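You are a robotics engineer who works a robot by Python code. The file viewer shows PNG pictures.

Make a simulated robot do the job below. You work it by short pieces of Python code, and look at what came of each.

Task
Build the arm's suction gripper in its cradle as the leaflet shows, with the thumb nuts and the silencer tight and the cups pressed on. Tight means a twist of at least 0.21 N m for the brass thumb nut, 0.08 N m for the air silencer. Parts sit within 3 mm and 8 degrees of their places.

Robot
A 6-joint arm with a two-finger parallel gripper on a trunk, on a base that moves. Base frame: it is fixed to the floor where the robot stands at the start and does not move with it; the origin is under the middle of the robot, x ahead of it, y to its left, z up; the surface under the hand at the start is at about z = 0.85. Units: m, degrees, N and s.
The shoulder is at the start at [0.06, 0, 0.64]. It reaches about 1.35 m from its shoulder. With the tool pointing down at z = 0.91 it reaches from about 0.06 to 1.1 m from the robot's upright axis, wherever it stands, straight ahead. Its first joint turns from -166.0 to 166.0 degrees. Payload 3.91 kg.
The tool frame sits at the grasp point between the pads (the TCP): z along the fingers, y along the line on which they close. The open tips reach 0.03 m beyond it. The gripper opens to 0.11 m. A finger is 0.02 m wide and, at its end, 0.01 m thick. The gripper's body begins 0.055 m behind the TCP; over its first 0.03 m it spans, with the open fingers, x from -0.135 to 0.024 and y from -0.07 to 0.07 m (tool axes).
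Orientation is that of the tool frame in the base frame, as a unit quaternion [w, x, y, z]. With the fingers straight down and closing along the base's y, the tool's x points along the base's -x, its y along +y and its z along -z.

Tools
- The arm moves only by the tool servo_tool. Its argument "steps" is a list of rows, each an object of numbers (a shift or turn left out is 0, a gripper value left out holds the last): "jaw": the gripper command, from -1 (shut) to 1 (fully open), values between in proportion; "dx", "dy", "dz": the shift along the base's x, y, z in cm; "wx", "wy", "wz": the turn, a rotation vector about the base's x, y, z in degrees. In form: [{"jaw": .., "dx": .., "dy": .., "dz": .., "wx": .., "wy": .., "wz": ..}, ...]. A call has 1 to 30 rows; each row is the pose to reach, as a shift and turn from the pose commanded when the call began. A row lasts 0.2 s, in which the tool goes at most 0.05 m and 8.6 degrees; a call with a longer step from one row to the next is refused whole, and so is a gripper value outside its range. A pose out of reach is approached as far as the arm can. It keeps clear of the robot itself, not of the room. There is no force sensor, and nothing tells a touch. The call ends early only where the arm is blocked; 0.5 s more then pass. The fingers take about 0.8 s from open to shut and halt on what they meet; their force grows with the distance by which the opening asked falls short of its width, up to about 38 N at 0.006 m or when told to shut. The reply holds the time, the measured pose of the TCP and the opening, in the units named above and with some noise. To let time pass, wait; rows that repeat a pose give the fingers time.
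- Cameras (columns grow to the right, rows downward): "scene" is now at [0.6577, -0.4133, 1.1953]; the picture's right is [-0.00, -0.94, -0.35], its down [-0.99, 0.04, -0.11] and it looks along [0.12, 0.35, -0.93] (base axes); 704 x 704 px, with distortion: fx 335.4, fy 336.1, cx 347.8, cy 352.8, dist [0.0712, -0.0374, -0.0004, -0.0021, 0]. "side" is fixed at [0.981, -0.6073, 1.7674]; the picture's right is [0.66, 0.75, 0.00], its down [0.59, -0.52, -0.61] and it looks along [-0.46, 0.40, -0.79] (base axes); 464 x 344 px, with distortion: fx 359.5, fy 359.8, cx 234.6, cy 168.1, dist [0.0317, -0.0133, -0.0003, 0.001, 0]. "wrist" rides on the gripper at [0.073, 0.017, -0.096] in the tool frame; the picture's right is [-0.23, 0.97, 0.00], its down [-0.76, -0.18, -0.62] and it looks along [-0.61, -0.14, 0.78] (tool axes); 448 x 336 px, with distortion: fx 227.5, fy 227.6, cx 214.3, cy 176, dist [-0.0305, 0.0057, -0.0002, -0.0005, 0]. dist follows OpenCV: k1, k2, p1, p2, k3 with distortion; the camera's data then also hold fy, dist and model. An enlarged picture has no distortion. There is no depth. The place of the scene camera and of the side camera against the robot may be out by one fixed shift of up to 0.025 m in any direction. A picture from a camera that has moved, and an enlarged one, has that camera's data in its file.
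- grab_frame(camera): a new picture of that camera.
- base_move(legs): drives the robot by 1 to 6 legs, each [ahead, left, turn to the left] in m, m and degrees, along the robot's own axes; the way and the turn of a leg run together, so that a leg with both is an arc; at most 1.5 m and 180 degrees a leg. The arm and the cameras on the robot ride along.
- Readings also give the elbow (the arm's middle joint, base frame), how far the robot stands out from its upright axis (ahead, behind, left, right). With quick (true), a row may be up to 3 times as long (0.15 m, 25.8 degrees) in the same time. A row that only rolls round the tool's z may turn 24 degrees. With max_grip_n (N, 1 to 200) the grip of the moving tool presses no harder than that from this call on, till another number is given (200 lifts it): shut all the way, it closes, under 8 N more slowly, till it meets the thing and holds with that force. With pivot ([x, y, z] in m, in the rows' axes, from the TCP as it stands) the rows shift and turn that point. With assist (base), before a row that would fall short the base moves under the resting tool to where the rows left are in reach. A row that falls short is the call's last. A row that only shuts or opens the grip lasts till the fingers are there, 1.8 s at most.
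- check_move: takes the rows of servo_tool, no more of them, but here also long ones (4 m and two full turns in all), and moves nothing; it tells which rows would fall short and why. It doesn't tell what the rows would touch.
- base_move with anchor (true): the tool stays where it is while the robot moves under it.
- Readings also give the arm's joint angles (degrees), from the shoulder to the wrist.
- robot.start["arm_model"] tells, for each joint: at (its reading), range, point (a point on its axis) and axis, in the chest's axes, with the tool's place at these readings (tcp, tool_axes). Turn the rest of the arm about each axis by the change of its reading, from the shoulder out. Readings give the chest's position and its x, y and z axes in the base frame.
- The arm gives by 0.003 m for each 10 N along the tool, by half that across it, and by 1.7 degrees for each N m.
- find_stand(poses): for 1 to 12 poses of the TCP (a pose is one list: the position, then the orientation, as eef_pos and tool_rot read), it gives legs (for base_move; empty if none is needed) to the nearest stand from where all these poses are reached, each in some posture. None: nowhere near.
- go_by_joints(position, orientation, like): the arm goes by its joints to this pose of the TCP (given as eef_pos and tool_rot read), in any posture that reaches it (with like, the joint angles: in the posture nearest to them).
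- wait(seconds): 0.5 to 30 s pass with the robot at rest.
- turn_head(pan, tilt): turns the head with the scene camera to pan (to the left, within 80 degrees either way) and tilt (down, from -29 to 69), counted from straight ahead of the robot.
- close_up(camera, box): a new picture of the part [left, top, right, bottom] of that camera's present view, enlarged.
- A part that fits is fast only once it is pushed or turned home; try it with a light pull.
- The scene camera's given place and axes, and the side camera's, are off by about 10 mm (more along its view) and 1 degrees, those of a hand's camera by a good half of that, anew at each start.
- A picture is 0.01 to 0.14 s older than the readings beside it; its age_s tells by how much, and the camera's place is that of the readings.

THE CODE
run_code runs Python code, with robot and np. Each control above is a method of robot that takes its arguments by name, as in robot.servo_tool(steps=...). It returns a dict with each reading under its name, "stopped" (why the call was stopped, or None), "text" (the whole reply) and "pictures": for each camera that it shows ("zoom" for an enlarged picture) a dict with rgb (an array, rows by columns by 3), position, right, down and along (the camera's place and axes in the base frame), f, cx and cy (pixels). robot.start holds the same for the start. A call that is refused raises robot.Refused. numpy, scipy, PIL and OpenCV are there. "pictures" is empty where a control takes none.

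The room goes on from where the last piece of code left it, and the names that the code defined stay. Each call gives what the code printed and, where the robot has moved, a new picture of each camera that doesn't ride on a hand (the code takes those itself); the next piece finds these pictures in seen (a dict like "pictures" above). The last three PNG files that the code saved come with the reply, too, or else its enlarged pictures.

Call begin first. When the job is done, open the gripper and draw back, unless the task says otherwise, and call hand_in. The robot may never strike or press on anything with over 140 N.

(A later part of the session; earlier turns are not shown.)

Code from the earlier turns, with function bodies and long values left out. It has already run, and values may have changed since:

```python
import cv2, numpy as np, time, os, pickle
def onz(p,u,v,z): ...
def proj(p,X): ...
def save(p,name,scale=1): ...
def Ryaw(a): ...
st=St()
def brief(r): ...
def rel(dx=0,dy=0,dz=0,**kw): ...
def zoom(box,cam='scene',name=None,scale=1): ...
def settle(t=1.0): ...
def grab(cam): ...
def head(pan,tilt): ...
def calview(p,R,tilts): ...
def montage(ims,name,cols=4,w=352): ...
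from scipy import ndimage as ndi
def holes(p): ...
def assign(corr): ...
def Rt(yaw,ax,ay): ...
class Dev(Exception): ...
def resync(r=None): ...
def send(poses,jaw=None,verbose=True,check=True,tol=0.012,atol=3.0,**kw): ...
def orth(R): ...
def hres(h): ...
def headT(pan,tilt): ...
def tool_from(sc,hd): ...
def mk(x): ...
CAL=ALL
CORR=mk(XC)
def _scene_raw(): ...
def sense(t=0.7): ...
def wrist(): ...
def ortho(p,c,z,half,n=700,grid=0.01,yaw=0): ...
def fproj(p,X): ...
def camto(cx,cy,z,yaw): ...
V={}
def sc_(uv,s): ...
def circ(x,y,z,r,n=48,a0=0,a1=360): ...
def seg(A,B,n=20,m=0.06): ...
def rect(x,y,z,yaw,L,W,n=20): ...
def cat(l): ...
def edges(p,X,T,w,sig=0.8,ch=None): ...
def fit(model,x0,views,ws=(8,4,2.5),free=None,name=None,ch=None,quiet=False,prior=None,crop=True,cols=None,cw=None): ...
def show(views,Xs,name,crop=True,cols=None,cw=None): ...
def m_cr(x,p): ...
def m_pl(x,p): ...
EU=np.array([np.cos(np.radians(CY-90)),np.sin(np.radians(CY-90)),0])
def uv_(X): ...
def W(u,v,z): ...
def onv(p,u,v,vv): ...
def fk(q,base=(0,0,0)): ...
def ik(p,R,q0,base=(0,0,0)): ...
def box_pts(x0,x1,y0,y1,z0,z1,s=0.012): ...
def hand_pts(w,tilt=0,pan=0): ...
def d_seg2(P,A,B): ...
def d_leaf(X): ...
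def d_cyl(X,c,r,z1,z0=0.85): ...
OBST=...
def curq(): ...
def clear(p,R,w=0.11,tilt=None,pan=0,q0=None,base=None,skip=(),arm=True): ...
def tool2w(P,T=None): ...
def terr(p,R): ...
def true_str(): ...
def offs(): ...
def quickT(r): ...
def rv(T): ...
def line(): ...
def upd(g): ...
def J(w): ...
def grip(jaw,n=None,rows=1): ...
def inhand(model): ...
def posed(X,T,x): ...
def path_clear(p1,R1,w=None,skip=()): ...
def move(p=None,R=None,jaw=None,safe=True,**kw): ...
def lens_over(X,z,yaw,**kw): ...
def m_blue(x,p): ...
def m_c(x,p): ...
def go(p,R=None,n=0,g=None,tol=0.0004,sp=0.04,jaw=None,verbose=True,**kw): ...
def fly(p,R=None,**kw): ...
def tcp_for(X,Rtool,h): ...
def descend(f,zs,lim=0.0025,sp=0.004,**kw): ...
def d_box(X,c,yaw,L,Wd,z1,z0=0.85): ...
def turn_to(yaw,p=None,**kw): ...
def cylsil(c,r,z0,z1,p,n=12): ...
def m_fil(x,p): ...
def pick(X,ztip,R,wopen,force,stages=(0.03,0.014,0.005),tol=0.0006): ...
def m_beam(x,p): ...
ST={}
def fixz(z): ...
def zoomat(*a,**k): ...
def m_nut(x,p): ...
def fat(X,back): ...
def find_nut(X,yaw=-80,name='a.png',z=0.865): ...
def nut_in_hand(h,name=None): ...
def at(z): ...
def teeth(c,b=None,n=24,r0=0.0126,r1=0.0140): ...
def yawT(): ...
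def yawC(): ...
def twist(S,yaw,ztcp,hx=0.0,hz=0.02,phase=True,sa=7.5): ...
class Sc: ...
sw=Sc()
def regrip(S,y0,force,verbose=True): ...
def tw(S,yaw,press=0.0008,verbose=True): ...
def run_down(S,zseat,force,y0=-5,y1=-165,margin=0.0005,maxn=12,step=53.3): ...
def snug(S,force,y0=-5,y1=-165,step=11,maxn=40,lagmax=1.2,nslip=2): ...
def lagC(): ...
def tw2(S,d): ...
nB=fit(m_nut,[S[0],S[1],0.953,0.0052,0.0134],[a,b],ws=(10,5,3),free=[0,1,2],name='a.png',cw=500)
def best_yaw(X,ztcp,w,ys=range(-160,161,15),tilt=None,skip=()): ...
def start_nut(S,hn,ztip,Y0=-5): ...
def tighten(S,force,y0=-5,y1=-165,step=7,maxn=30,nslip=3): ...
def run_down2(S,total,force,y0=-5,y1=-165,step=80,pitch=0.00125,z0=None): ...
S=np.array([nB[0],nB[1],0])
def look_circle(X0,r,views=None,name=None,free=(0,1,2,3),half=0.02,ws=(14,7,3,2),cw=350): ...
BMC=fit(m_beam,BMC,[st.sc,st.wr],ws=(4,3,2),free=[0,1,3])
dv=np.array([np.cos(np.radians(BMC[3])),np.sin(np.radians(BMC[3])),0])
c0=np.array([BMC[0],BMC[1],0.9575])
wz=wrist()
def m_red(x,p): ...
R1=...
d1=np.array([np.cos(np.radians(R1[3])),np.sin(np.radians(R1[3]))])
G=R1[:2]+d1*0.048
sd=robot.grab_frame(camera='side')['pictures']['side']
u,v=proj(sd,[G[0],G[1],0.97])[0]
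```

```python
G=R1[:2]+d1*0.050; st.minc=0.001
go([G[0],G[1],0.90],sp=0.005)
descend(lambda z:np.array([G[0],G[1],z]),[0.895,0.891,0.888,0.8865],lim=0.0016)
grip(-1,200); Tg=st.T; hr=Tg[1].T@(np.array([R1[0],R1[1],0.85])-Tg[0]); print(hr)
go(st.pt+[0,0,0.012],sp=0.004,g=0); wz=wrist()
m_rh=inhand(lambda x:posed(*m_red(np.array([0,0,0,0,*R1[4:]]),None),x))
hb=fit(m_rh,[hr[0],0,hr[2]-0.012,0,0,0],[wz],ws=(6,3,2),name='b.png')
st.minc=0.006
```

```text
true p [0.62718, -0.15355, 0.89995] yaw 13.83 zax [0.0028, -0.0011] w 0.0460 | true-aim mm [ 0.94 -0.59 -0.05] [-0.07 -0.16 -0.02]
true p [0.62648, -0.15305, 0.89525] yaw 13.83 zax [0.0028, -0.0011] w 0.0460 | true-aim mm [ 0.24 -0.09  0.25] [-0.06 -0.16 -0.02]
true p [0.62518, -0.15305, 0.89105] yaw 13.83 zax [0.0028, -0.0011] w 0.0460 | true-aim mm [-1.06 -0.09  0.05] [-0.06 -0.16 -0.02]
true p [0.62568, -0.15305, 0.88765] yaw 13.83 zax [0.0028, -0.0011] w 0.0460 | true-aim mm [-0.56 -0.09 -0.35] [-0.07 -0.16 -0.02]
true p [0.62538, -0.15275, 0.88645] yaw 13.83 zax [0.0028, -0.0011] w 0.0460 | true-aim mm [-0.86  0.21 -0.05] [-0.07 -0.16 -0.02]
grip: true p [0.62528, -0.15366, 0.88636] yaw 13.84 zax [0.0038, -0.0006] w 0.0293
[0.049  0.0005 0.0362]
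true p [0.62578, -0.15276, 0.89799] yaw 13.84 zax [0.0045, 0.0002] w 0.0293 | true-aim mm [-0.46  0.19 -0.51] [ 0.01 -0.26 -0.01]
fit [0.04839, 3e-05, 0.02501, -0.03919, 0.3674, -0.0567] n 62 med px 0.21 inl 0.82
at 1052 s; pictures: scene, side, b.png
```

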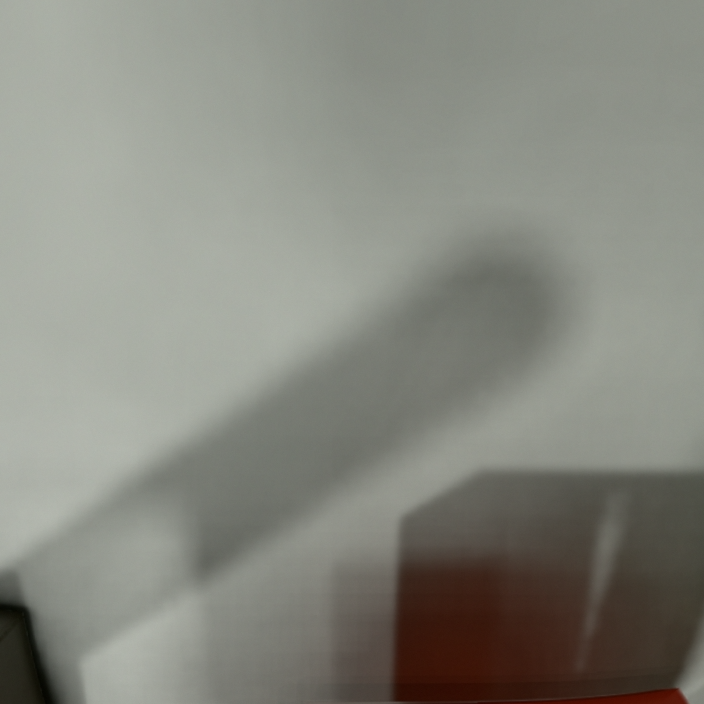

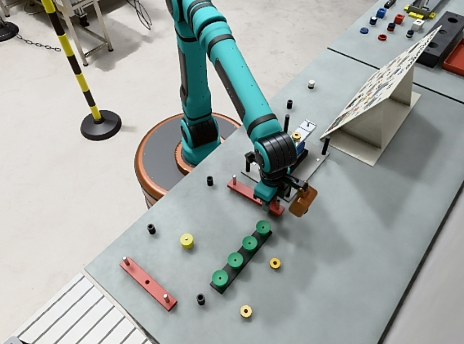

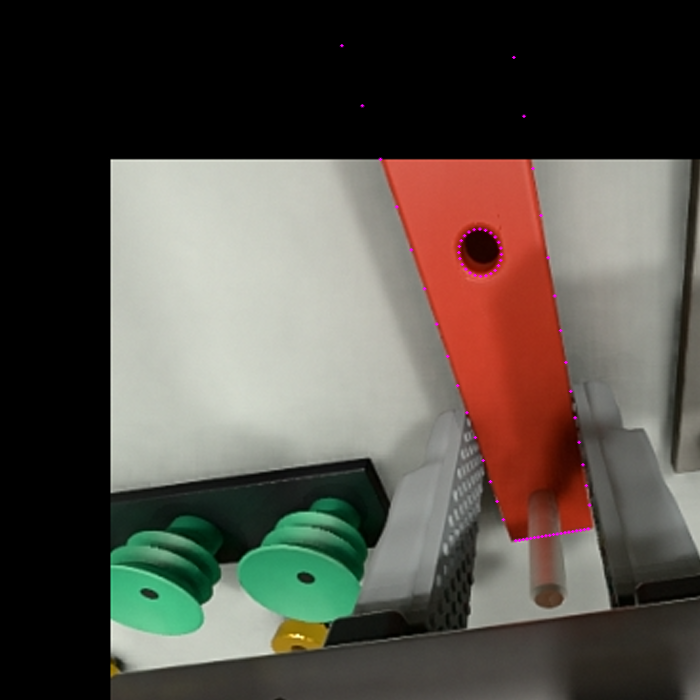

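```python
go([G[0],G[1],1.012],sp=0.02)
def red_in_hand(x0):
    wz=wrist(); b=zoomat(tool2w([x0[0],0,x0[2]])[0],0.02,'wrist')
    return fit(m_rh,x0,[wz,b],ws=(6,3,2),name='b.png')
hb=red_in_hand(hb)
RY=np.degrees(np.arctan2(*(ST['C']-ST['D'])[1::-1]))-90; print(RY)
def place_red(S,hx,hz,yaw):
    Rr=Ryaw(yaw)
    def at(z): return tcp_for([S[0],S[1],z],Rr,[hx,0,hz])
    go(at(0.978),Rr,sp=0.02)
    for z in (0.970,0.965): go(at(z),sp=0.005)
    go(at(0.962),sp=0.004,n=3,tol=0.0006)
    ok=descend(at,[0.958,0.955,0.951,0.946,0.942,0.939,0.9375,0.936],lim=0.0018)
    print('underside at',st.T[0][2]-hz)
    return at
st.skip=[('fing','red1'),('fing','beamC'),('fing','stud')]+[('fing','post%d'%i) for i in range(4)]
del OBST['red1']
at=place_red(ST['D'],0.049,0.0364,RY)
save(wrist(),'c.png',2)
```

```text
true p [0.62468, -0.15406, 1.01229] yaw 13.84 zax [0.0045, 0.0002] w 0.0293 | true-aim mm [-1.56 -1.11  0.29] [ 0.01 -0.26 -0.01]
fit [0.04818, -0.0, 0.02495, 0.04528, 0.57484, -0.08027] n 85 med px 0.19 inl 0.72
9.68756561536172
true p [0.60702, -0.08882, 1.01487] yaw 9.90 zax [0.0028, -0.0028] w 0.0293 | true-aim mm [-1.1   0.09  0.47] [-0.16 -0.16  0.21]
true p [0.60722, -0.08863, 1.00607] yaw 9.90 zax [0.0028, -0.0028] w 0.0293 | true-aim mm [-0.9   0.28 -0.33] [-0.16 -0.16  0.21]
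true p [0.60791, -0.08796, 1.00067] yaw 9.41 zax [0.0023, 0.0066] w 0.0293 | true-aim mm [-0.22  0.95 -0.73] [ 0.38 -0.13 -0.28]
true p [0.60834, -0.08904, 0.99832] yaw 9.91 zax [-0.0028, -0.0027] w 0.0293 | true-aim mm [ 0.21 -0.13 -0.08] [-0.15  0.16  0.22]
true p [0.60921, -0.08904, 0.99444] yaw 9.41 zax [-0.0007, -0.002] w 0.0293 | true-aim mm [ 1.09 -0.13  0.04] [-0.11  0.04 -0.28]
true p [0.60811, -0.08864, 0.99173] yaw 9.41 zax [-0.0007, -0.002] w 0.0293 | true-aim mm [-0.01  0.27  0.33] [-0.11  0.04 -0.28]
true p [0.60851, -0.08964, 0.98733] yaw 9.41 zax [-0.0006, -0.0019] w 0.0293 | true-aim mm [ 0.39 -0.73 -0.07] [-0.11  0.03 -0.28]
true p [0.60841, -0.08924, 0.98383] yaw 9.41 zax [-0.0006, -0.0019] w 0.0293 | true-aim mm [ 0.29 -0.33  1.43] [-0.11  0.03 -0.28]
true p [0.60831, -0.08904, 0.97934] yaw 9.41 zax [-0.0007, -0.002] w 0.0293 | true-aim mm [ 0.19 -0.13  0.94] [-0.11  0.04 -0.28]
true p [0.60831, -0.08944, 0.97654] yaw 9.41 zax [-0.0007, -0.002] w 0.0293 | true-aim mm [ 0.19 -0.53  1.14] [-0.11  0.04 -0.28]
true p [0.609, -0.08952, 0.97459] yaw 9.33 zax [-0.0016, -0.0007] w 0.0293 | true-aim mm [ 0.87 -0.61  0.69] [-0.04  0.09 -0.36]
true p [0.609, -0.08954, 0.97412] yaw 9.34 zax [-0.0007, -0.001] w 0.0293 | true-aim mm [ 0.87 -0.63  1.72] [-0.06  0.04 -0.35]
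underside at 0.9377191290152594
at 1071 s; pictures: scene, side, b.png, c.png
```

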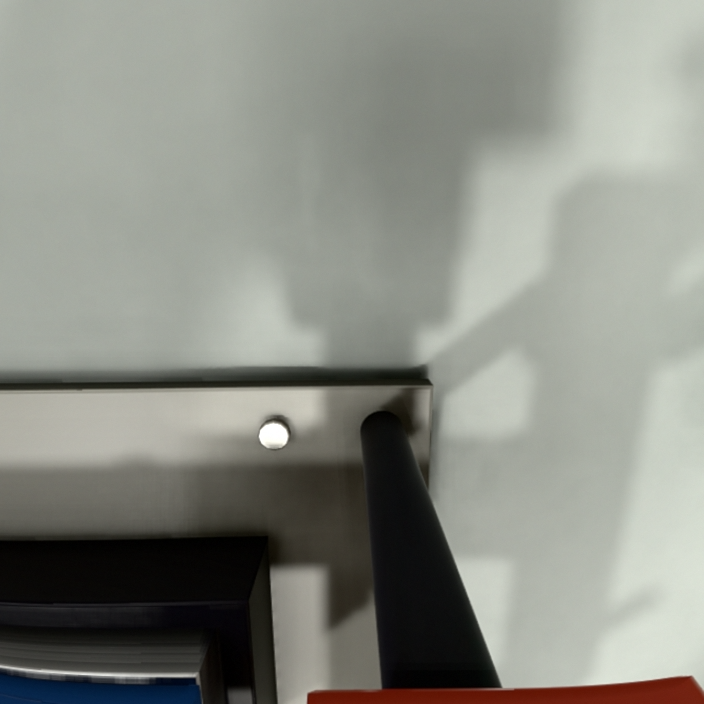

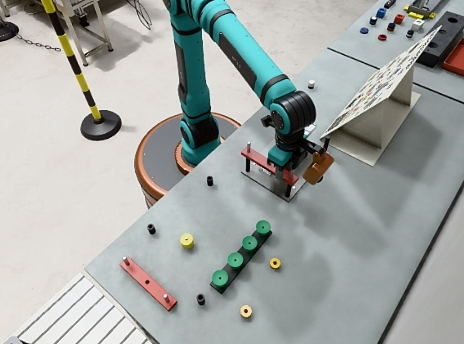

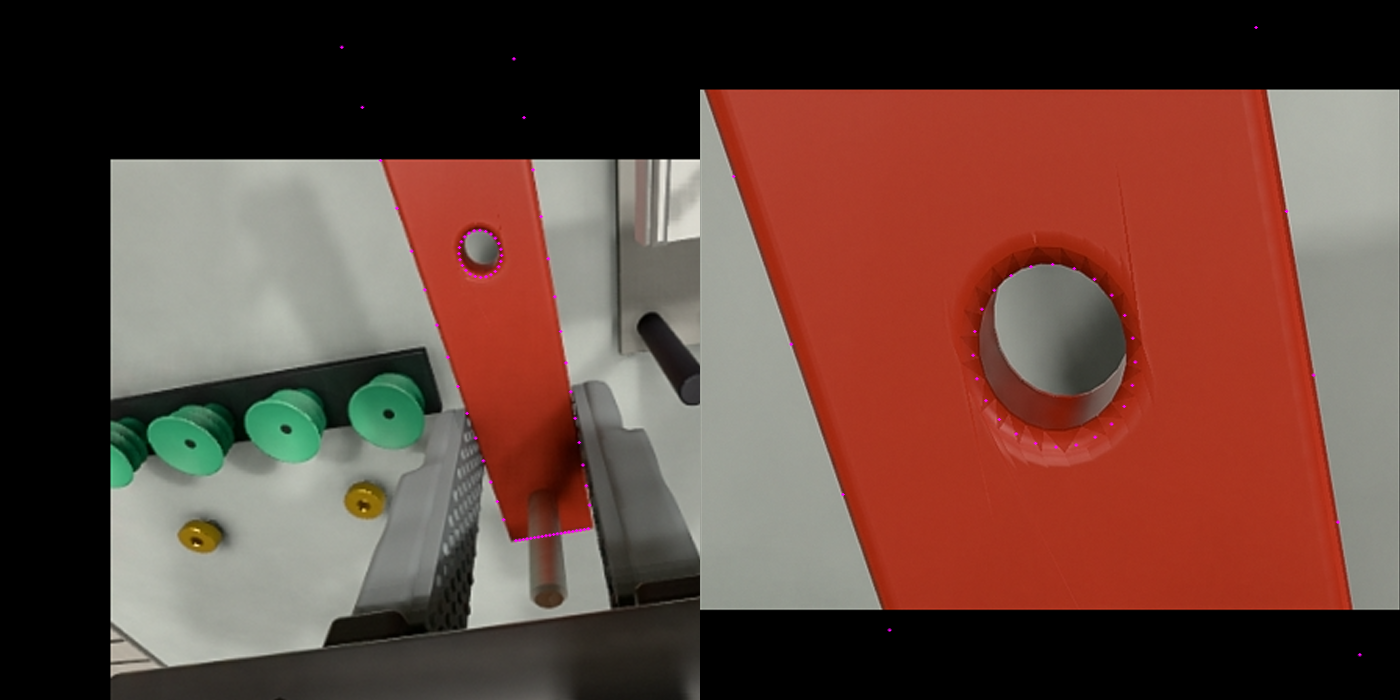

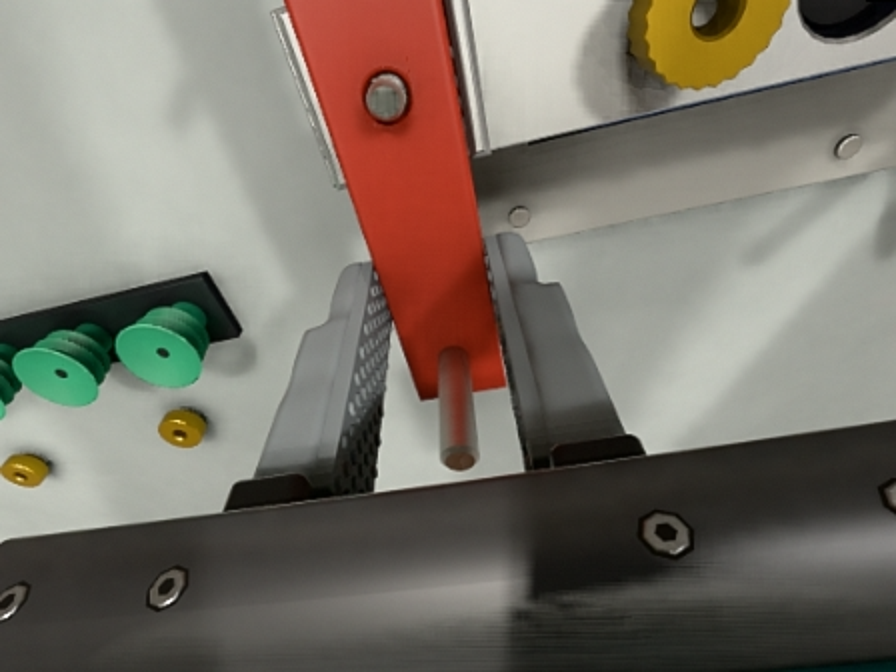

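```python
go(at(0.9375),g=0,sp=0.003,verbose=False); grip(J(0.046))
go(st.pt+[0,0,0.03],sp=0.01,g=0,verbose=False); fly(st.pt+[0,0,0.05])
def red_obst(c): 
    return lambda X:np.min([d_box(X,c,RY,0.184,0.03,0.950,0.938)]+[d_cyl(X,np.array(c[:2])+s*0.075*EU[:2],0.004,0.99,0.95) for s in(1,-1)],0)
OBST['redD']=red_obst(ST['D']); st.skip=[]
for off in (0,-0.02,-0.035):
    for tl in (12,25):
        p=ST['C'][:3]+EU*off; print(off,tl,clear([p[0],p[1],0.974],Ryaw(RY),0.046,tl,skip=[('fing','beamC'),('fing','stud')])[0][:2],clear([p[0],p[1],1.03],Ryaw(RY),0.046,tl)[0][:1])
head(0,22)
fly([0.5816,-0.5424,1.05],Ryaw(10)); v1=st.sc; fly([0.5816,-0.5424,0.99]); wz=wrist()
R2=fit(m_red,[0.5816,-0.5424,0.862,8.5,*R1[4:]],[v1,st.sc,wz],ws=(10,6,4,2),free=[0,1,2,3],name='c.png')
```

```text
grip: true p [0.60802, -0.09015, 0.97392] yaw 9.85 zax [-0.002, -0.0007] w 0.0462
true p [0.60732, -0.09035, 1.05471] yaw 9.85 zax [-0.0019, -0.0006] w 0.0462 | true-aim mm [-0.8  -1.45  0.81] [-0.04  0.11  0.16]
0 12 [(0.0045, 'head', 'leaf'), (0.0146, 'fing', 'nutA')] [(0.0325, 'head', 'leaf')]
0 25 [(0.0146, 'fing', 'nutA'), (0.0195, 'head', 'leaf')] [(0.0456, 'fing', 'stud')]
-0.02 12 [(0.0154, 'fing', 'nutA'), (0.0218, 'head', 'leaf')] [(0.0465, 'fing', 'stud')]
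-0.02 25 [(0.0154, 'fing', 'nutA'), (0.0267, 'fing', 'blue')] [(0.0465, 'fing', 'stud')]
-0.035 12 [(0.0219, 'fing', 'nutA'), (0.0267, 'fing', 'blue')] [(0.0511, 'fing', 'stud')]
-0.035 25 [(0.0219, 'fing', 'nutA'), (0.0267, 'fing', 'blue')] [(0.0511, 'fing', 'stud')]
true p [0.58247, -0.54612, 1.04942] yaw 9.85 zax [-0.0029, -0.0002] w 0.0462 | true-aim mm [ 0.87 -3.72 -0.58] [-0.01  0.17 -0.15]
true p [0.58187, -0.54442, 0.99012] yaw 9.85 zax [-0.003, -0.0001] w 0.0462 | true-aim mm [ 0.27 -2.02  0.12] [-0.01  0.17 -0.15]
fit [0.58169, -0.54261, 0.86193, 9.43469, 0.18375, 0.0299, 0.00484] n 267 med px 0.21 inl 0.90
at 1082 s; pictures: scene, side, c.png
```

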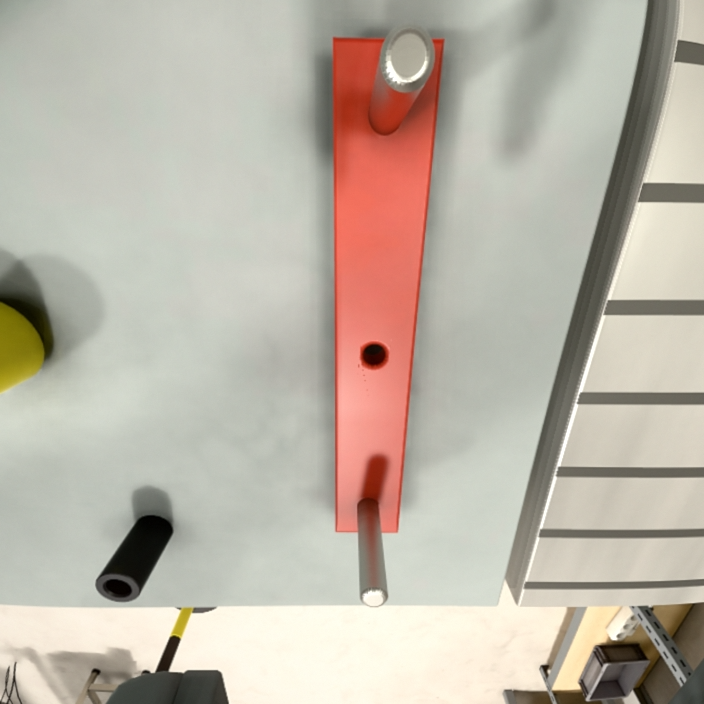

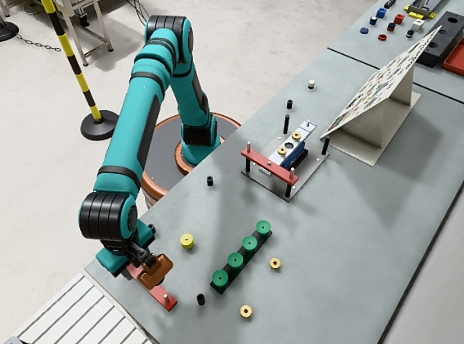

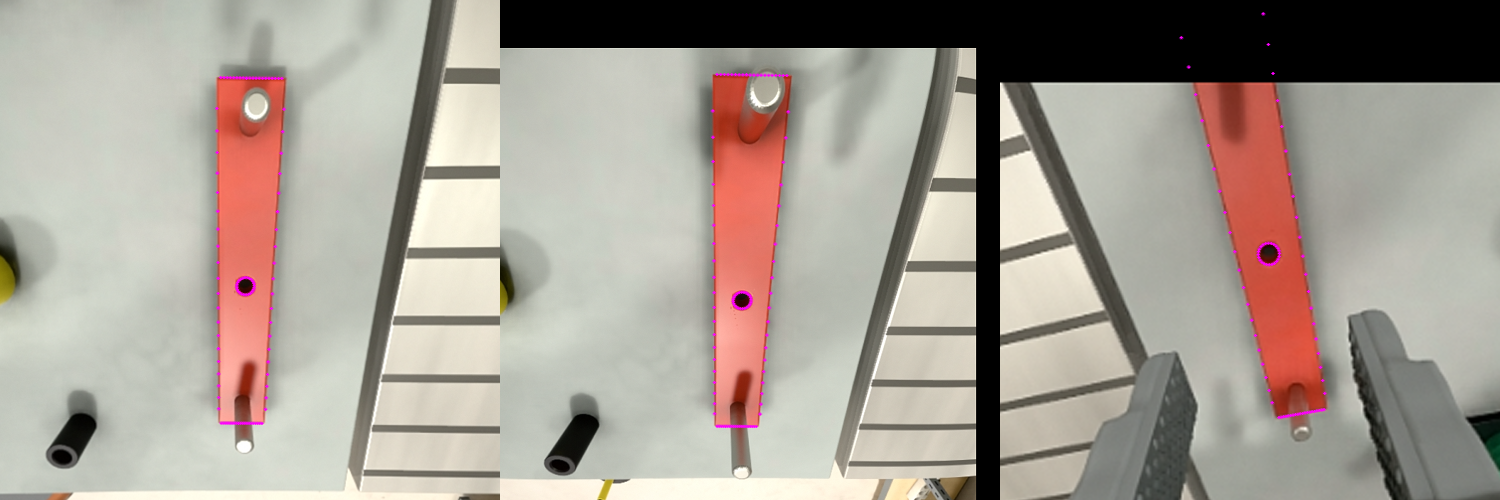

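```python
d2=np.array([np.cos(np.radians(R2[3])),np.sin(np.radians(R2[3]))]); G=R2[:2]-d2*0.02
pick(G,0.856,Ryaw(R2[3]),0.046,200,stages=(0.05,0.025,0.012,0.005)); Tg=st.T; hr=Tg[1].T@(np.array([R2[0],R2[1],0.85])-Tg[0]); print(hr)
go(st.pt+[0,0,0.015],sp=0.006,verbose=False); fly([G[0],G[1],1.06],verbose=False)
hb=red_in_hand(np.array([hr[0],0,hr[2]-0.012,0,0,0]))
p=ST['C'][:3]-EU*0.02; fly([p[0],p[1],1.06],Ryaw(RY),sp=0.03)
st.skip=[('fing','beamC'),('fing','stud')]+[('fing','post%d'%i) for i in range(4)]
at=place_red(ST['C'],hr[0],hr[2],RY)
save(wrist(),'c.png',2)
```

```text
true p [0.56225, -0.54579, 0.88555] yaw 9.73 zax [0.0003, -0.0028] w 0.0462 | true-aim mm [ 0.29  0.1  -0.45] [-0.16 -0.02  0.29]
grip: true p [0.56205, -0.54588, 0.88567] yaw 9.72 zax [-0.0001, -0.0019] w 0.0295
base point in tool [0.0001 0.0001 0.0357]
[-0.0199 -0.      0.0357]
fit [-0.0201, 4e-05, 0.02394, -0.60069, -1.74315, 0.00464] n 94 med px 0.39 inl 0.78
true p [0.50465, 0.10369, 1.05834] yaw 9.75 zax [0.0015, 0.0017] w 0.0295 | true-aim mm [-0.48 -0.63 -1.66] [ 0.1  -0.09  0.06]
true p [0.50586, 0.10409, 1.01343] yaw 9.75 zax [0.0016, 0.0017] w 0.0295 | true-aim mm [ 0.66 -0.34 -0.23] [ 0.1  -0.09  0.06]
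true p [0.50565, 0.10499, 1.00464] yaw 9.75 zax [0.0015, 0.0017] w 0.0295 | true-aim mm [ 0.46  0.56 -1.03] [ 0.1  -0.09  0.06]
true p [0.50565, 0.10509, 0.99993] yaw 9.75 zax [0.0016, 0.0017] w 0.0295 | true-aim mm [ 0.46  0.66 -0.73] [ 0.1  -0.09  0.06]
true p [0.50465, 0.10439, 0.99918] yaw 9.75 zax [0.0007, -0.0074] w 0.0295 | true-aim mm [-0.54 -0.04  1.51] [-0.42 -0.04  0.06]
true p [0.50557, 0.10431, 0.99379] yaw 9.25 zax [-0.0027, 0.0008] w 0.0295 | true-aim mm [ 0.38 -0.12  0.13] [ 0.04  0.15 -0.44]
true p [0.50607, 0.10451, 0.99023] yaw 9.25 zax [-0.0049, 0.0005] w 0.0295 | true-aim mm [ 0.88  0.08 -0.43] [ 0.03  0.28 -0.44]
true p [0.50496, 0.10504, 0.98667] yaw 9.21 zax [-0.0021, -0.0001] w 0.0295 | true-aim mm [-0.23  0.61  0.  ] [-0.01  0.12 -0.48]
true p [0.50487, 0.10501, 0.98159] yaw 9.24 zax [-0.0025, 0.0006] w 0.0295 | true-aim mm [-0.32  0.59 -0.08] [ 0.03  0.14 -0.45]
true p [0.50567, 0.10511, 0.97781] yaw 9.24 zax [-0.0029, 0.0005] w 0.0295 | true-aim mm [0.48 0.69 0.15] [ 0.03  0.17 -0.45]
true p [0.50567, 0.10481, 0.97419] yaw 9.24 zax [-0.0023, -0.0007] w 0.0295 | true-aim mm [ 0.48  0.38 -0.47] [-0.04  0.13 -0.44]
true p [0.50557, 0.10481, 0.97354] yaw 9.24 zax [0.0, -0.0004] w 0.0295 | true-aim mm [0.38 0.38 0.38] [-0.02 -0.   -0.45]
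true p [0.50557, 0.10481, 0.97353] yaw 9.25 zax [0.0003, -0.0003] w 0.0295 | true-aim mm [0.38 0.38 1.87] [-0.02 -0.02 -0.44]
resting at aim 0.936
underside at 0.9378693127350871
at 1121 s; pictures: scene, side, b.png, c.png
```

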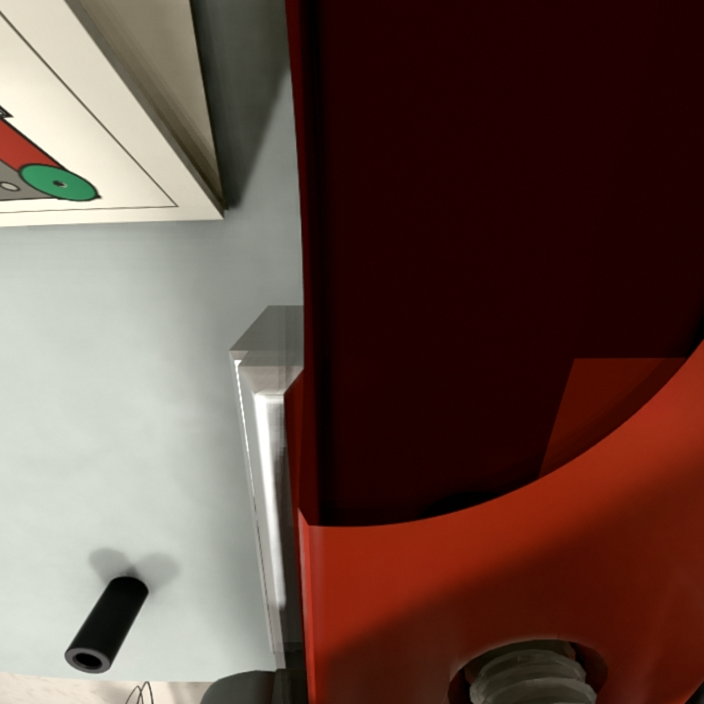

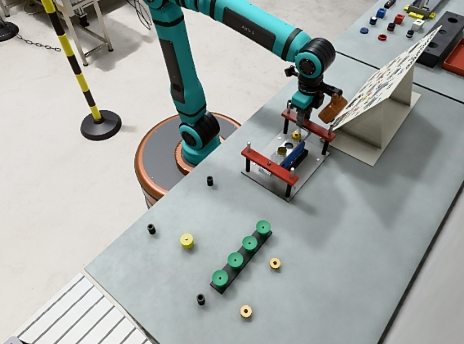

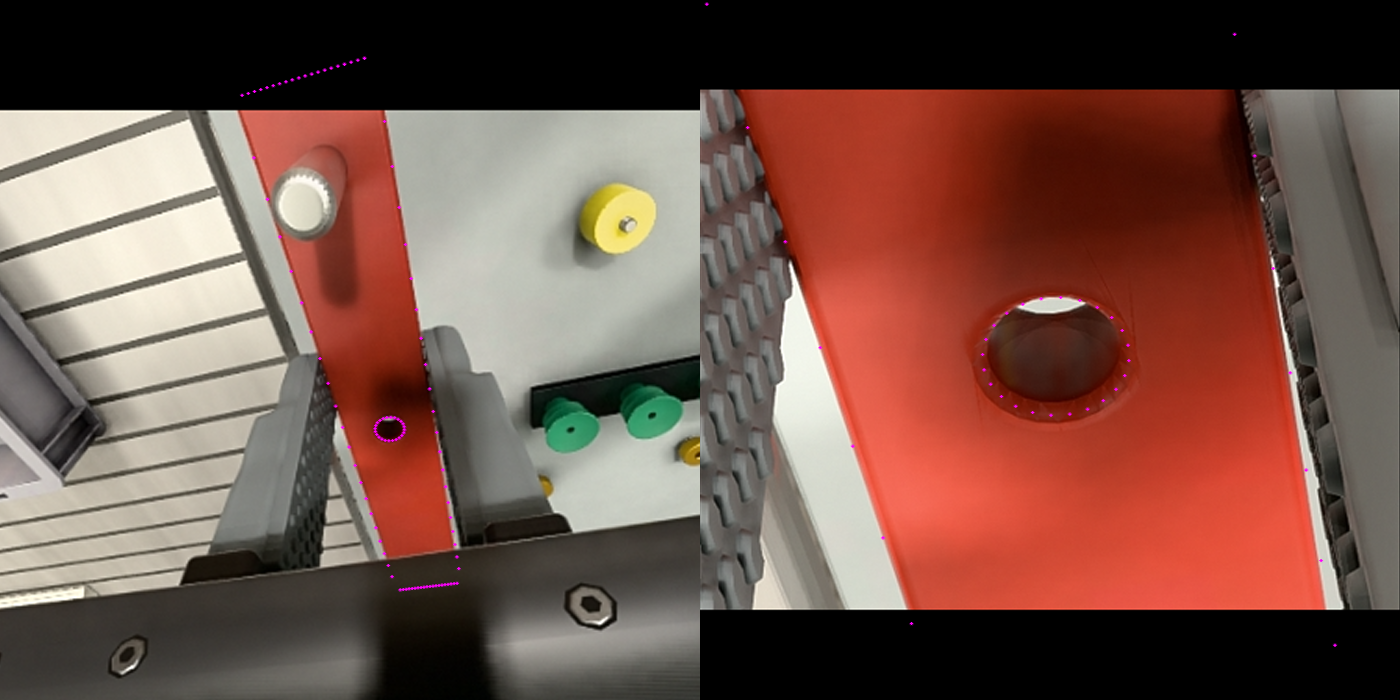

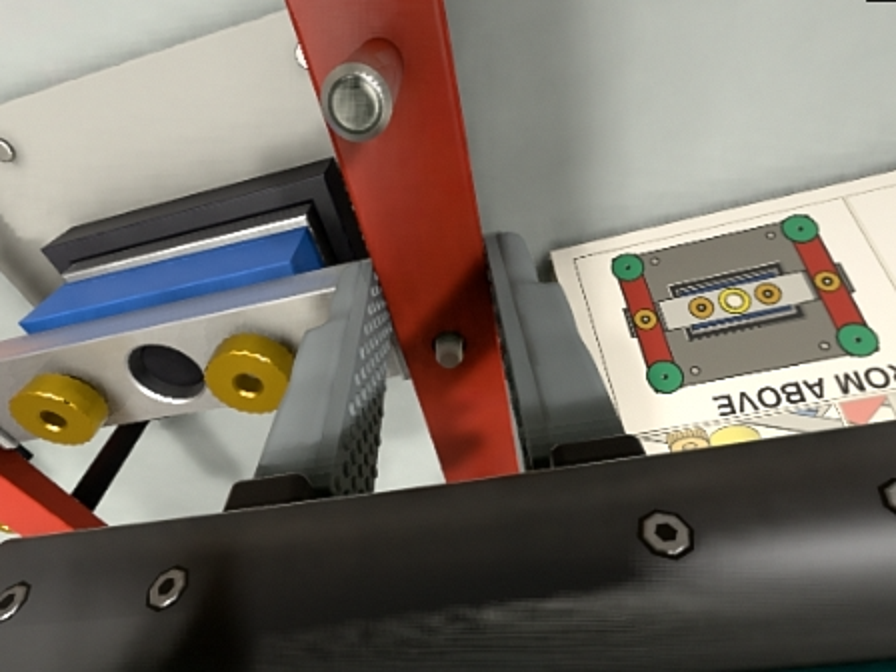

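```python
go(at(0.9375),g=0,sp=0.003,verbose=False); grip(J(0.046))
go(st.pt+[0,0,0.03],sp=0.01,g=0,verbose=False); fly(st.pt+[0,0,0.04],verbose=False)
OBST['redC']=red_obst(ST['C']); st.skip=[]
fly(np.r_[ST['C'][:2],1.045],Ryaw(-80)); ST['C']=look_circle(ST['C'][:3],0.003,name='a.png')
for y in (-5,-30,-60,-90,-120,-140,-155):
    c,q=clear(np.r_[ST['C'][:2],0.985],Ryaw(y),0.038,skip=[('fing','beamC'),('fing','stud'),('fing','redC')]); print(y,c[:2],round(q[5]))
fly(np.r_[ST['D'][:2],1.045],Ryaw(-80)); ST['D']=look_circle(ST['D'][:3],0.003,name='b.png')
NP=[onz(V['pl1'],362,430,0.865),onz(V['pl1'],556,233,0.865)]; print(NP)
for o in best_yaw(NP[0],0.885,0.046,ys=(-140,-110,-80,-50,-20,10)): print(o)
```

```text
grip: true p [0.50595, 0.10513, 0.97261] yaw 9.70 zax [-0.0024, -0.0024] w 0.0466
true p [0.52546, 0.10764, 1.04511] yaw -80.22 zax [-0.0078, -0.0052] w 0.0466 | true-aim mm [ 0.62 -0.14  0.11] [-0.3   0.45 -0.22]
fit [0.52491, 0.10781, 0.95812, 0.00297] n 92 med px 0.33 inl 0.83
-5 [(0.0215, 'fing', 'nutA'), (0.0238, 'head', 'leaf')] 18
-30 [(0.0247, 'fing', 'nutA'), (0.0383, 'fing', 'blue')] 43
-60 [(0.0377, 'fing', 'nutA'), (0.0394, 'fing', 'post0')] 73
-90 [(0.0399, 'fing', 'post0'), (0.0418, 'fing', 'nutA')] 103
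-120 [(0.029, 'fing', 'nutA'), (0.0397, 'fing', 'blue')] 133
-140 [(0.0225, 'fing', 'nutA'), (0.0377, 'fing', 'blue')] 153
-155 [(0.0214, 'fing', 'nutA'), (0.0374, 'fing', 'blue')] 168
true p [0.56013, -0.09887, 1.04604] yaw -80.19 zax [-0.008, -0.0099] w 0.0466 | true-aim mm [ 0.3  -1.71  1.04] [-0.57  0.46 -0.19]
fit [0.55975, -0.09728, 0.95822, 0.00297] n 96 med px 0.38 inl 0.95
[array([ 0.7603, -0.2644,  0.865 ]), array([ 0.7993, -0.4023,  0.865 ])]
(-140, (0.0232, 'head', 'cups'))
(-110, (0.0152, 'fing', 'cups'))
(-80, (0.0158, 'fing', 'cups'))
(-50, (0.0152, 'fing', 'cups'))
(-20, (0.0254, 'fing', 'cups'))
(10, (0.0438, 'fing', 'cups'))
at 1133 s; pictures: scene, side, a.png, b.png
```

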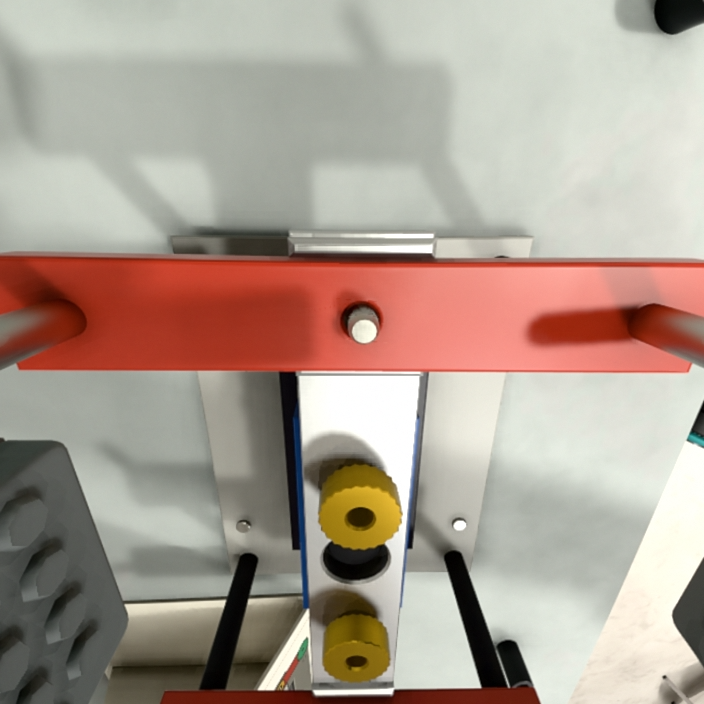

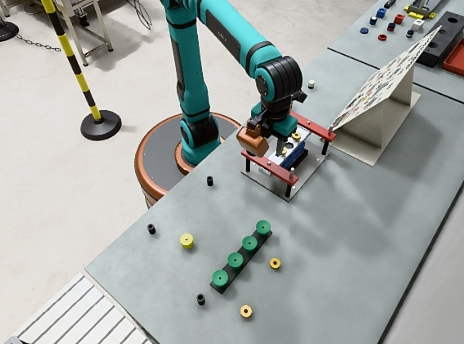

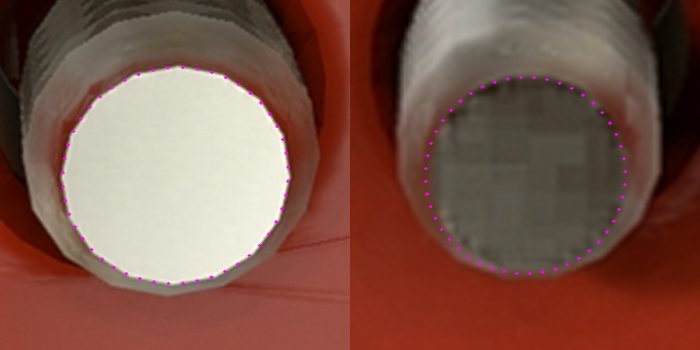

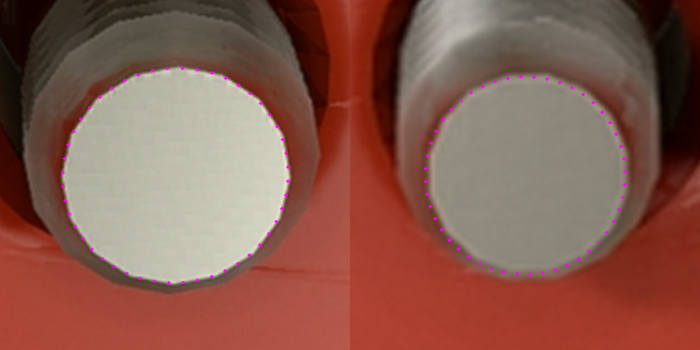

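```python
fly([0.66,-0.2,1.05],Ryaw(-5),verbose=False)
N3=find_nut(NP[0],-5)
hn=pick(N3,0.855,Ryaw(-5),0.046,15,stages=(0.014,0.005))
go(st.pt+[0,0,0.015],sp=0.008,verbose=False); fly(st.pt+[0,0,0.155],verbose=False)
S=ST['D']; st.skip=[('fing','beamC'),('fing','stud'),('fing','redD')]
start_nut(S,hn,0.9582)
z0=sw.zb
if abs(0.9582-z0-0.0035)<0.001: print(run_down2(S,1400,15,z0=z0),sw.zb)
```

```text
fit [0.76049, -0.26428, 0.86513, 0.0052, 0.0134] n 143 med px 1.04 inl 0.50
true p [0.76054, -0.26419, 0.88485] yaw -5.20 zax [-0.0033, 0.0026] w 0.0466 | true-aim mm [ 0.05  0.09 -0.15] [ 0.15  0.19 -0.2 ]
grip: true p [0.76034, -0.26448, 0.88445] yaw -5.20 zax [0.0002, 0.0025] w 0.0269
base point in tool [-0.0001  0.0001  0.0344]
true p [0.55739, -0.09851, 1.0553] yaw -4.70 zax [0.0007, -0.0004] w 0.0269 | true-aim mm [-2.36 -1.23  2.1 ] [-0.02 -0.04  0.3 ]
fit [-0.00028, 6e-05, 0.01945] n 69 med px 0.49 inl 0.58
true p [0.55889, -0.09711, 0.99592] yaw -4.70 zax [-0.0013, 0.0001] w 0.0269 | true-aim mm [-0.65  0.15 -0.22] [0.   0.08 0.3 ]
true p [0.55999, -0.09651, 0.99243] yaw -4.70 zax [-0.0014, 0.0001] w 0.0269 | true-aim mm [ 0.45  0.75 -0.22] [0.01 0.08 0.3 ]
true p [0.56009, -0.09711, 0.98952] yaw -4.69 zax [-0.0013, 0.0007] w 0.0269 | true-aim mm [ 0.54  0.15 -1.12] [0.04 0.07 0.31]
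true p [0.55959, -0.09729, 0.98951] yaw -4.71 zax [0.0007, 0.0006] w 0.0269 | true-aim mm [ 0.05 -0.03  0.36] [ 0.04 -0.04  0.29]
true p [0.55959, -0.09715, 0.98944] yaw -4.66 zax [-0.0, -0.0013] w 0.0269 | true-aim mm [0.04 0.11 1.79] [-0.07  0.    0.34]
resting at aim 0.9532
rests at 0.9549917098778631 onto the stud by mm 3.2082901221369697
  note: slip 8.2 lag 0.04 at turned 160
stroke end: turned 160 zb 0.95424, by pitch 0.95444
  note: slip 4.5 lag -0.13 at turned 240
  note: slip 10.2 lag -0.13 at turned 320
stroke end: turned 320 zb 0.95363, by pitch 0.95388
stroke end: turned 480 zb 0.95288, by pitch 0.95333
  note: slip 5.7 lag 0.22 at turned 640
stroke end: turned 640 zb 0.95257, by pitch 0.95277
stroke end: turned 800 zb 0.95217, by pitch 0.95221
stroke end: turned 960 zb 0.95164, by pitch 0.95166
  note: slip 3.8 lag 0.18 at turned 1120
stroke end: turned 1120 zb 0.95120, by pitch 0.95110
  note: slip 10.7 lag -0.07 at turned 1280
stroke end: turned 1280 zb 0.95077, by pitch 0.95055
  note: slip 6.2 lag 0.28 at turned 1360
True 0.9502346186541785
at 1280 s; pictures: scene, side, a.png, b.png
```

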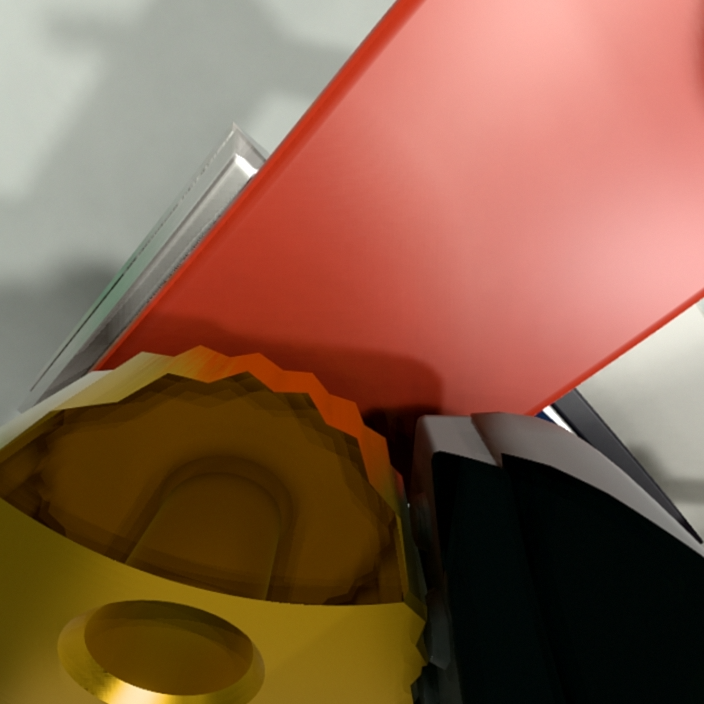

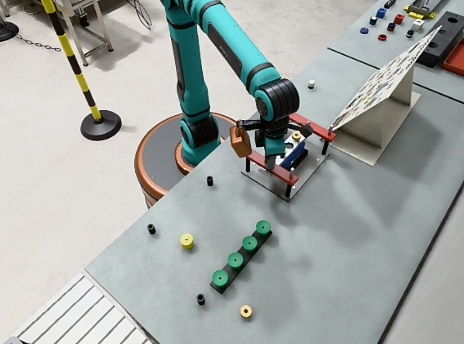

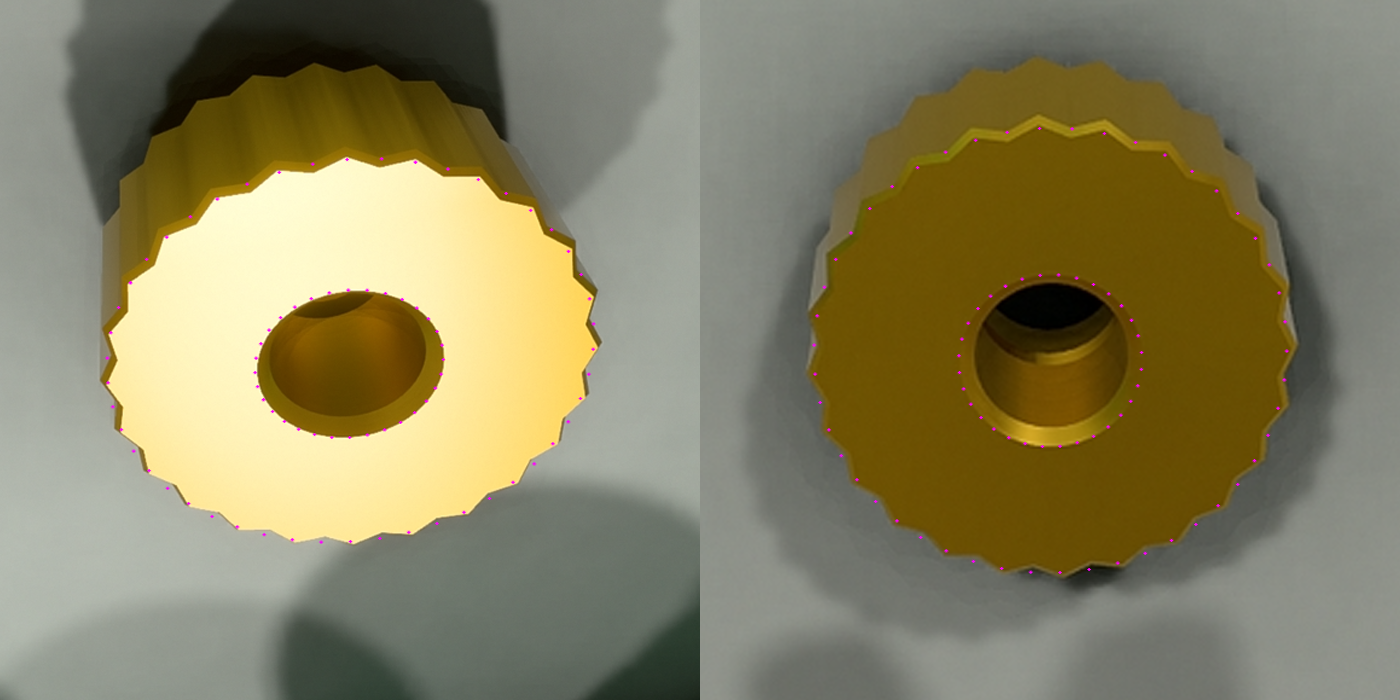

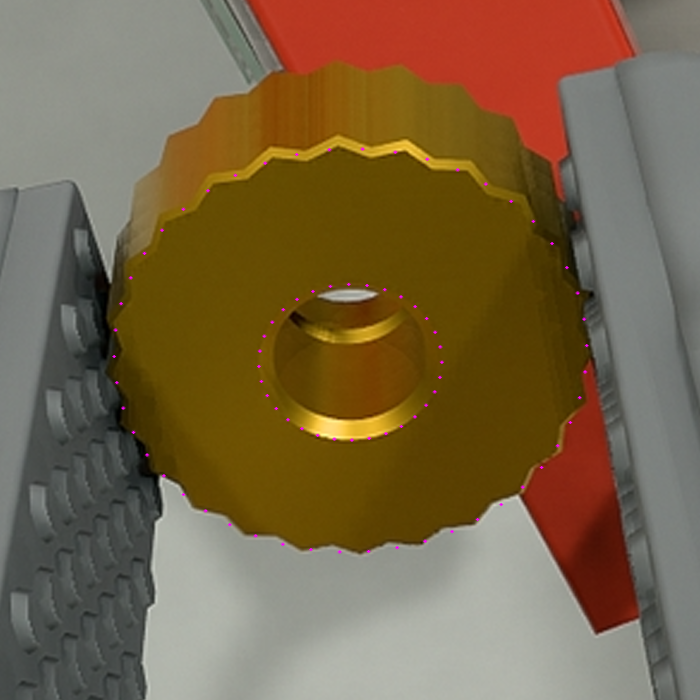

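```python
def teeth(c,b=None,n=24,r0=0.0126,r1=0.0140):
    b=b or zoomat(c,0.03,'wrist')
    a=np.radians(np.arange(0,360,1.0)); rs=np.linspace(r0,r1,6)
    X=np.stack([c[0]+np.outer(rs,np.cos(a)),c[1]+np.outer(rs,np.sin(a)),np.full((6,360),c[2])],-1).reshape(-1,3)
    uv=fproj(b,X).reshape(6,360,2).astype(np.float32); im=cv2.remap(b['rgb'].astype(np.float32),uv[...,0],uv[...,1],cv2.INTER_LINEAR)
    s=((im[...,1]-im[...,2])/(im.sum(-1)+10)).mean(0)
    d=np.array(c[:2])-b['position'][:2]; w=np.clip(np.cos(a-np.arctan2(d[1],d[0])),0,1)**0.5
    s=s-ndi.uniform_filter1d(s,int(360/n),mode='wrap'); z=(s*w*np.exp(1j*n*a)).sum()/w.sum()
    return np.degrees(np.angle(z))/n%(360/n),abs(z)
sw.zb=0.9501; print(tighten(S,30,maxn=32,nslip=4))
save(wrist(),'b.png',1.5)
```

```text
regrip h [ 0.46 -0.04 34.52] w 0.0261 lag 0.06 ph 14.6
 yaw -12 lag 0.24 -> 0.17 slip -0.0 world 2.5 z 0.98452 xy [-0.2  0.1] w 0.0261 turned 1407.0
 yaw -19 lag 0.39 -> 0.35 slip -0.1 world 10.7 z 0.98452 xy [-0.3  0. ] w 0.0261 turned 1414.1
 yaw -26 lag 0.11 -> 0.07 slip 0.0 world 3.4 z 0.98453 xy [-0.3  0.1] w 0.0261 turned 1421.1
 yaw -33 lag 0.30 -> 0.26 slip 0.2 world 11.7 z 0.98443 xy [-0.2 -0. ] w 0.0261 turned 1427.9
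 yaw -40 lag 0.04 -> -0.02 slip -0.2 world 4.3 z 0.98443 xy [-0.2  0. ] w 0.0261 turned 1435.1
 yaw -47 lag 0.29 -> 0.24 slip 0.2 world 12.7 z 0.98443 xy [-0.2  0.1] w 0.0261 turned 1441.9
 yaw -54 lag 0.30 -> 0.20 slip 0.0 world 5.7 z 0.98443 xy [-0.2  0.2] w 0.0261 turned 1448.9
 yaw -61 lag 0.58 -> 0.51 slip -0.0 world 14.0 z 0.98443 xy [-0.2  0.1] w 0.0261 turned 1456.0
 yaw -68 lag 0.47 -> 0.37 slip 0.1 world 7.0 z 0.98443 xy [-0.1  0.2] w 0.0261 turned 1462.8
 yaw -75 lag 0.41 -> 0.29 slip -0.1 world 14.8 z 0.98443 xy [-0.1  0.2] w 0.0261 turned 1469.9
 yaw -82 lag 0.40 -> 0.26 slip 0.4 world 8.1 z 0.98452 xy [0.1 0.4] w 0.0261 turned 1476.6
 yaw -89 lag 0.47 -> 0.31 slip 0.2 world 1.4 z 0.98445 xy [0.1 0.4] w 0.0261 turned 1483.3
 yaw -96 lag 0.54 -> 0.32 slip 0.6 world 10.0 z 0.98444 xy [0.  0.5] w 0.0261 turned 1489.7
 yaw -103 lag 0.47 -> 0.37 slip -0.1 world 3.0 z 0.98446 xy [0.1 0.5] w 0.0261 turned 1496.8
 yaw -110 lag 0.88 -> 0.57 slip 1.0 world 12.1 z 0.98462 xy [0.2 0.5] w 0.0262 turned 1502.9
 yaw -117 lag 0.93 -> 0.63 slip 0.7 world 5.9 z 0.98460 xy [0.2 0.6] w 0.0262 turned 1509.1
 yaw -124 lag 0.88 -> 0.57 slip 0.3 world 14.2 z 0.98457 xy [0.3 0.5] w 0.0262 turned 1515.8
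 yaw -131 lag 1.08 -> 0.73 slip 0.9 world 8.2 z 0.98454 xy [0.2 0.2] w 0.0262 turned 1521.9
 yaw -138 lag 0.79 -> 0.45 slip 1.6 world 2.6 z 0.98458 xy [-0.   0.2] w 0.0262 turned 1527.3
 yaw -145 lag 0.86 -> 0.61 slip 5.7 world 1.4 z 0.98476 xy [-0.3 -0.3] w 0.0271 turned 1528.6
 yaw -152 lag 0.34 -> 0.29 slip 6.8 world 0.9 z 0.98478 xy [-0.4 -0.3] w 0.0271 turned 1528.8
 yaw -159 lag 0.24 -> 0.12 slip 7.2 world 0.9 z 0.98482 xy [-0.4 -0.1] w 0.0266 turned 1528.6
regrip h [-0.45  0.05 35.14] w 0.0269 lag 0.17 ph 5.5
 yaw -12 lag 0.44 -> 0.35 slip 7.7 world 1.4 z 0.98518 xy [-0.2 -0.3] w 0.0265 turned 1527.9
True
at 1327 s; pictures: scene, side, b.png
```

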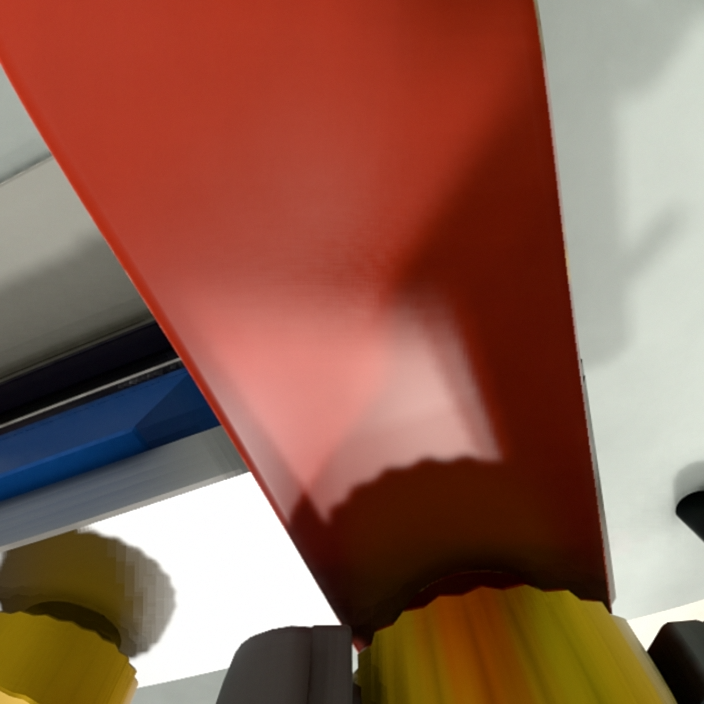

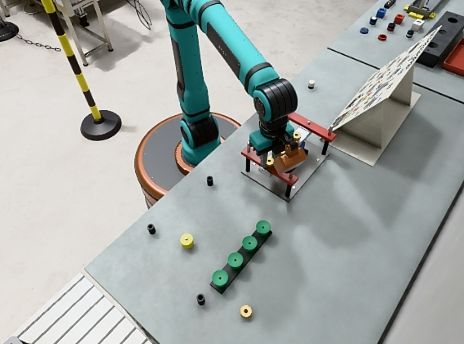

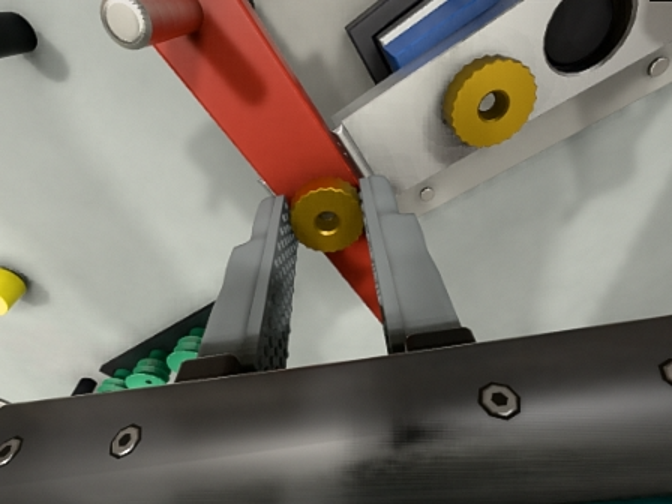

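```python
st.last=robot.servo_tool(steps=[{'jaw':J(0.042)}]*2)
go([S[0],S[1],1.01],sp=0.01,g=0,verbose=False); fly([S[0],S[1],1.05],verbose=False)
OBST['nutD']=lambda X:d_cyl(X,ST['D'],0.014,0.9655,0.95)
st.skip=[]
fly([0.78,-0.38,1.05],Ryaw(-5),verbose=False)
N4=find_nut(NP[1],-5)
hn=pick(N4,0.855,Ryaw(-5),0.046,15,stages=(0.014,0.005))
go(st.pt+[0,0,0.015],sp=0.008,verbose=False); fly(st.pt+[0,0,0.16],verbose=False)
fly(W(0,0,1.06),Ryaw(-80),verbose=False); S=ST['C']
st.skip=[('fing','beamC'),('fing','stud'),('fing','redC')]
fly([S[0],S[1]-0.015,1.05],verbose=False)
b=zoomat(S[:3],0.02,'wrist'); a=zoomat(S[:3],0.02); print(fit(m_c,S,[a,b],ws=(14,7,3,2),free=[0,1],name='c.png',cw=350))
```

```text
fit [0.79988, -0.40241, 0.86511, 0.0052, 0.0134] n 145 med px 1.08 inl 0.48
true p [0.79955, -0.40319, 0.88489] yaw -5.30 zax [-0.0006, 0.0017] w 0.0465 | true-aim mm [-0.34 -0.78 -0.11] [ 0.1   0.04 -0.3 ]
grip: true p [0.79963, -0.40312, 0.88529] yaw -5.08 zax [-0.004, 0.0014] w 0.0268
base point in tool [-0.0003  0.0007  0.0353]
fit [0.52516, 0.1078, 0.95812, 0.00297] n 96 med px 0.35 inl 0.80
[0.5252 0.1078 0.9581 0.003 ]
at 1356 s; pictures: scene, side, a.png, c.png
```

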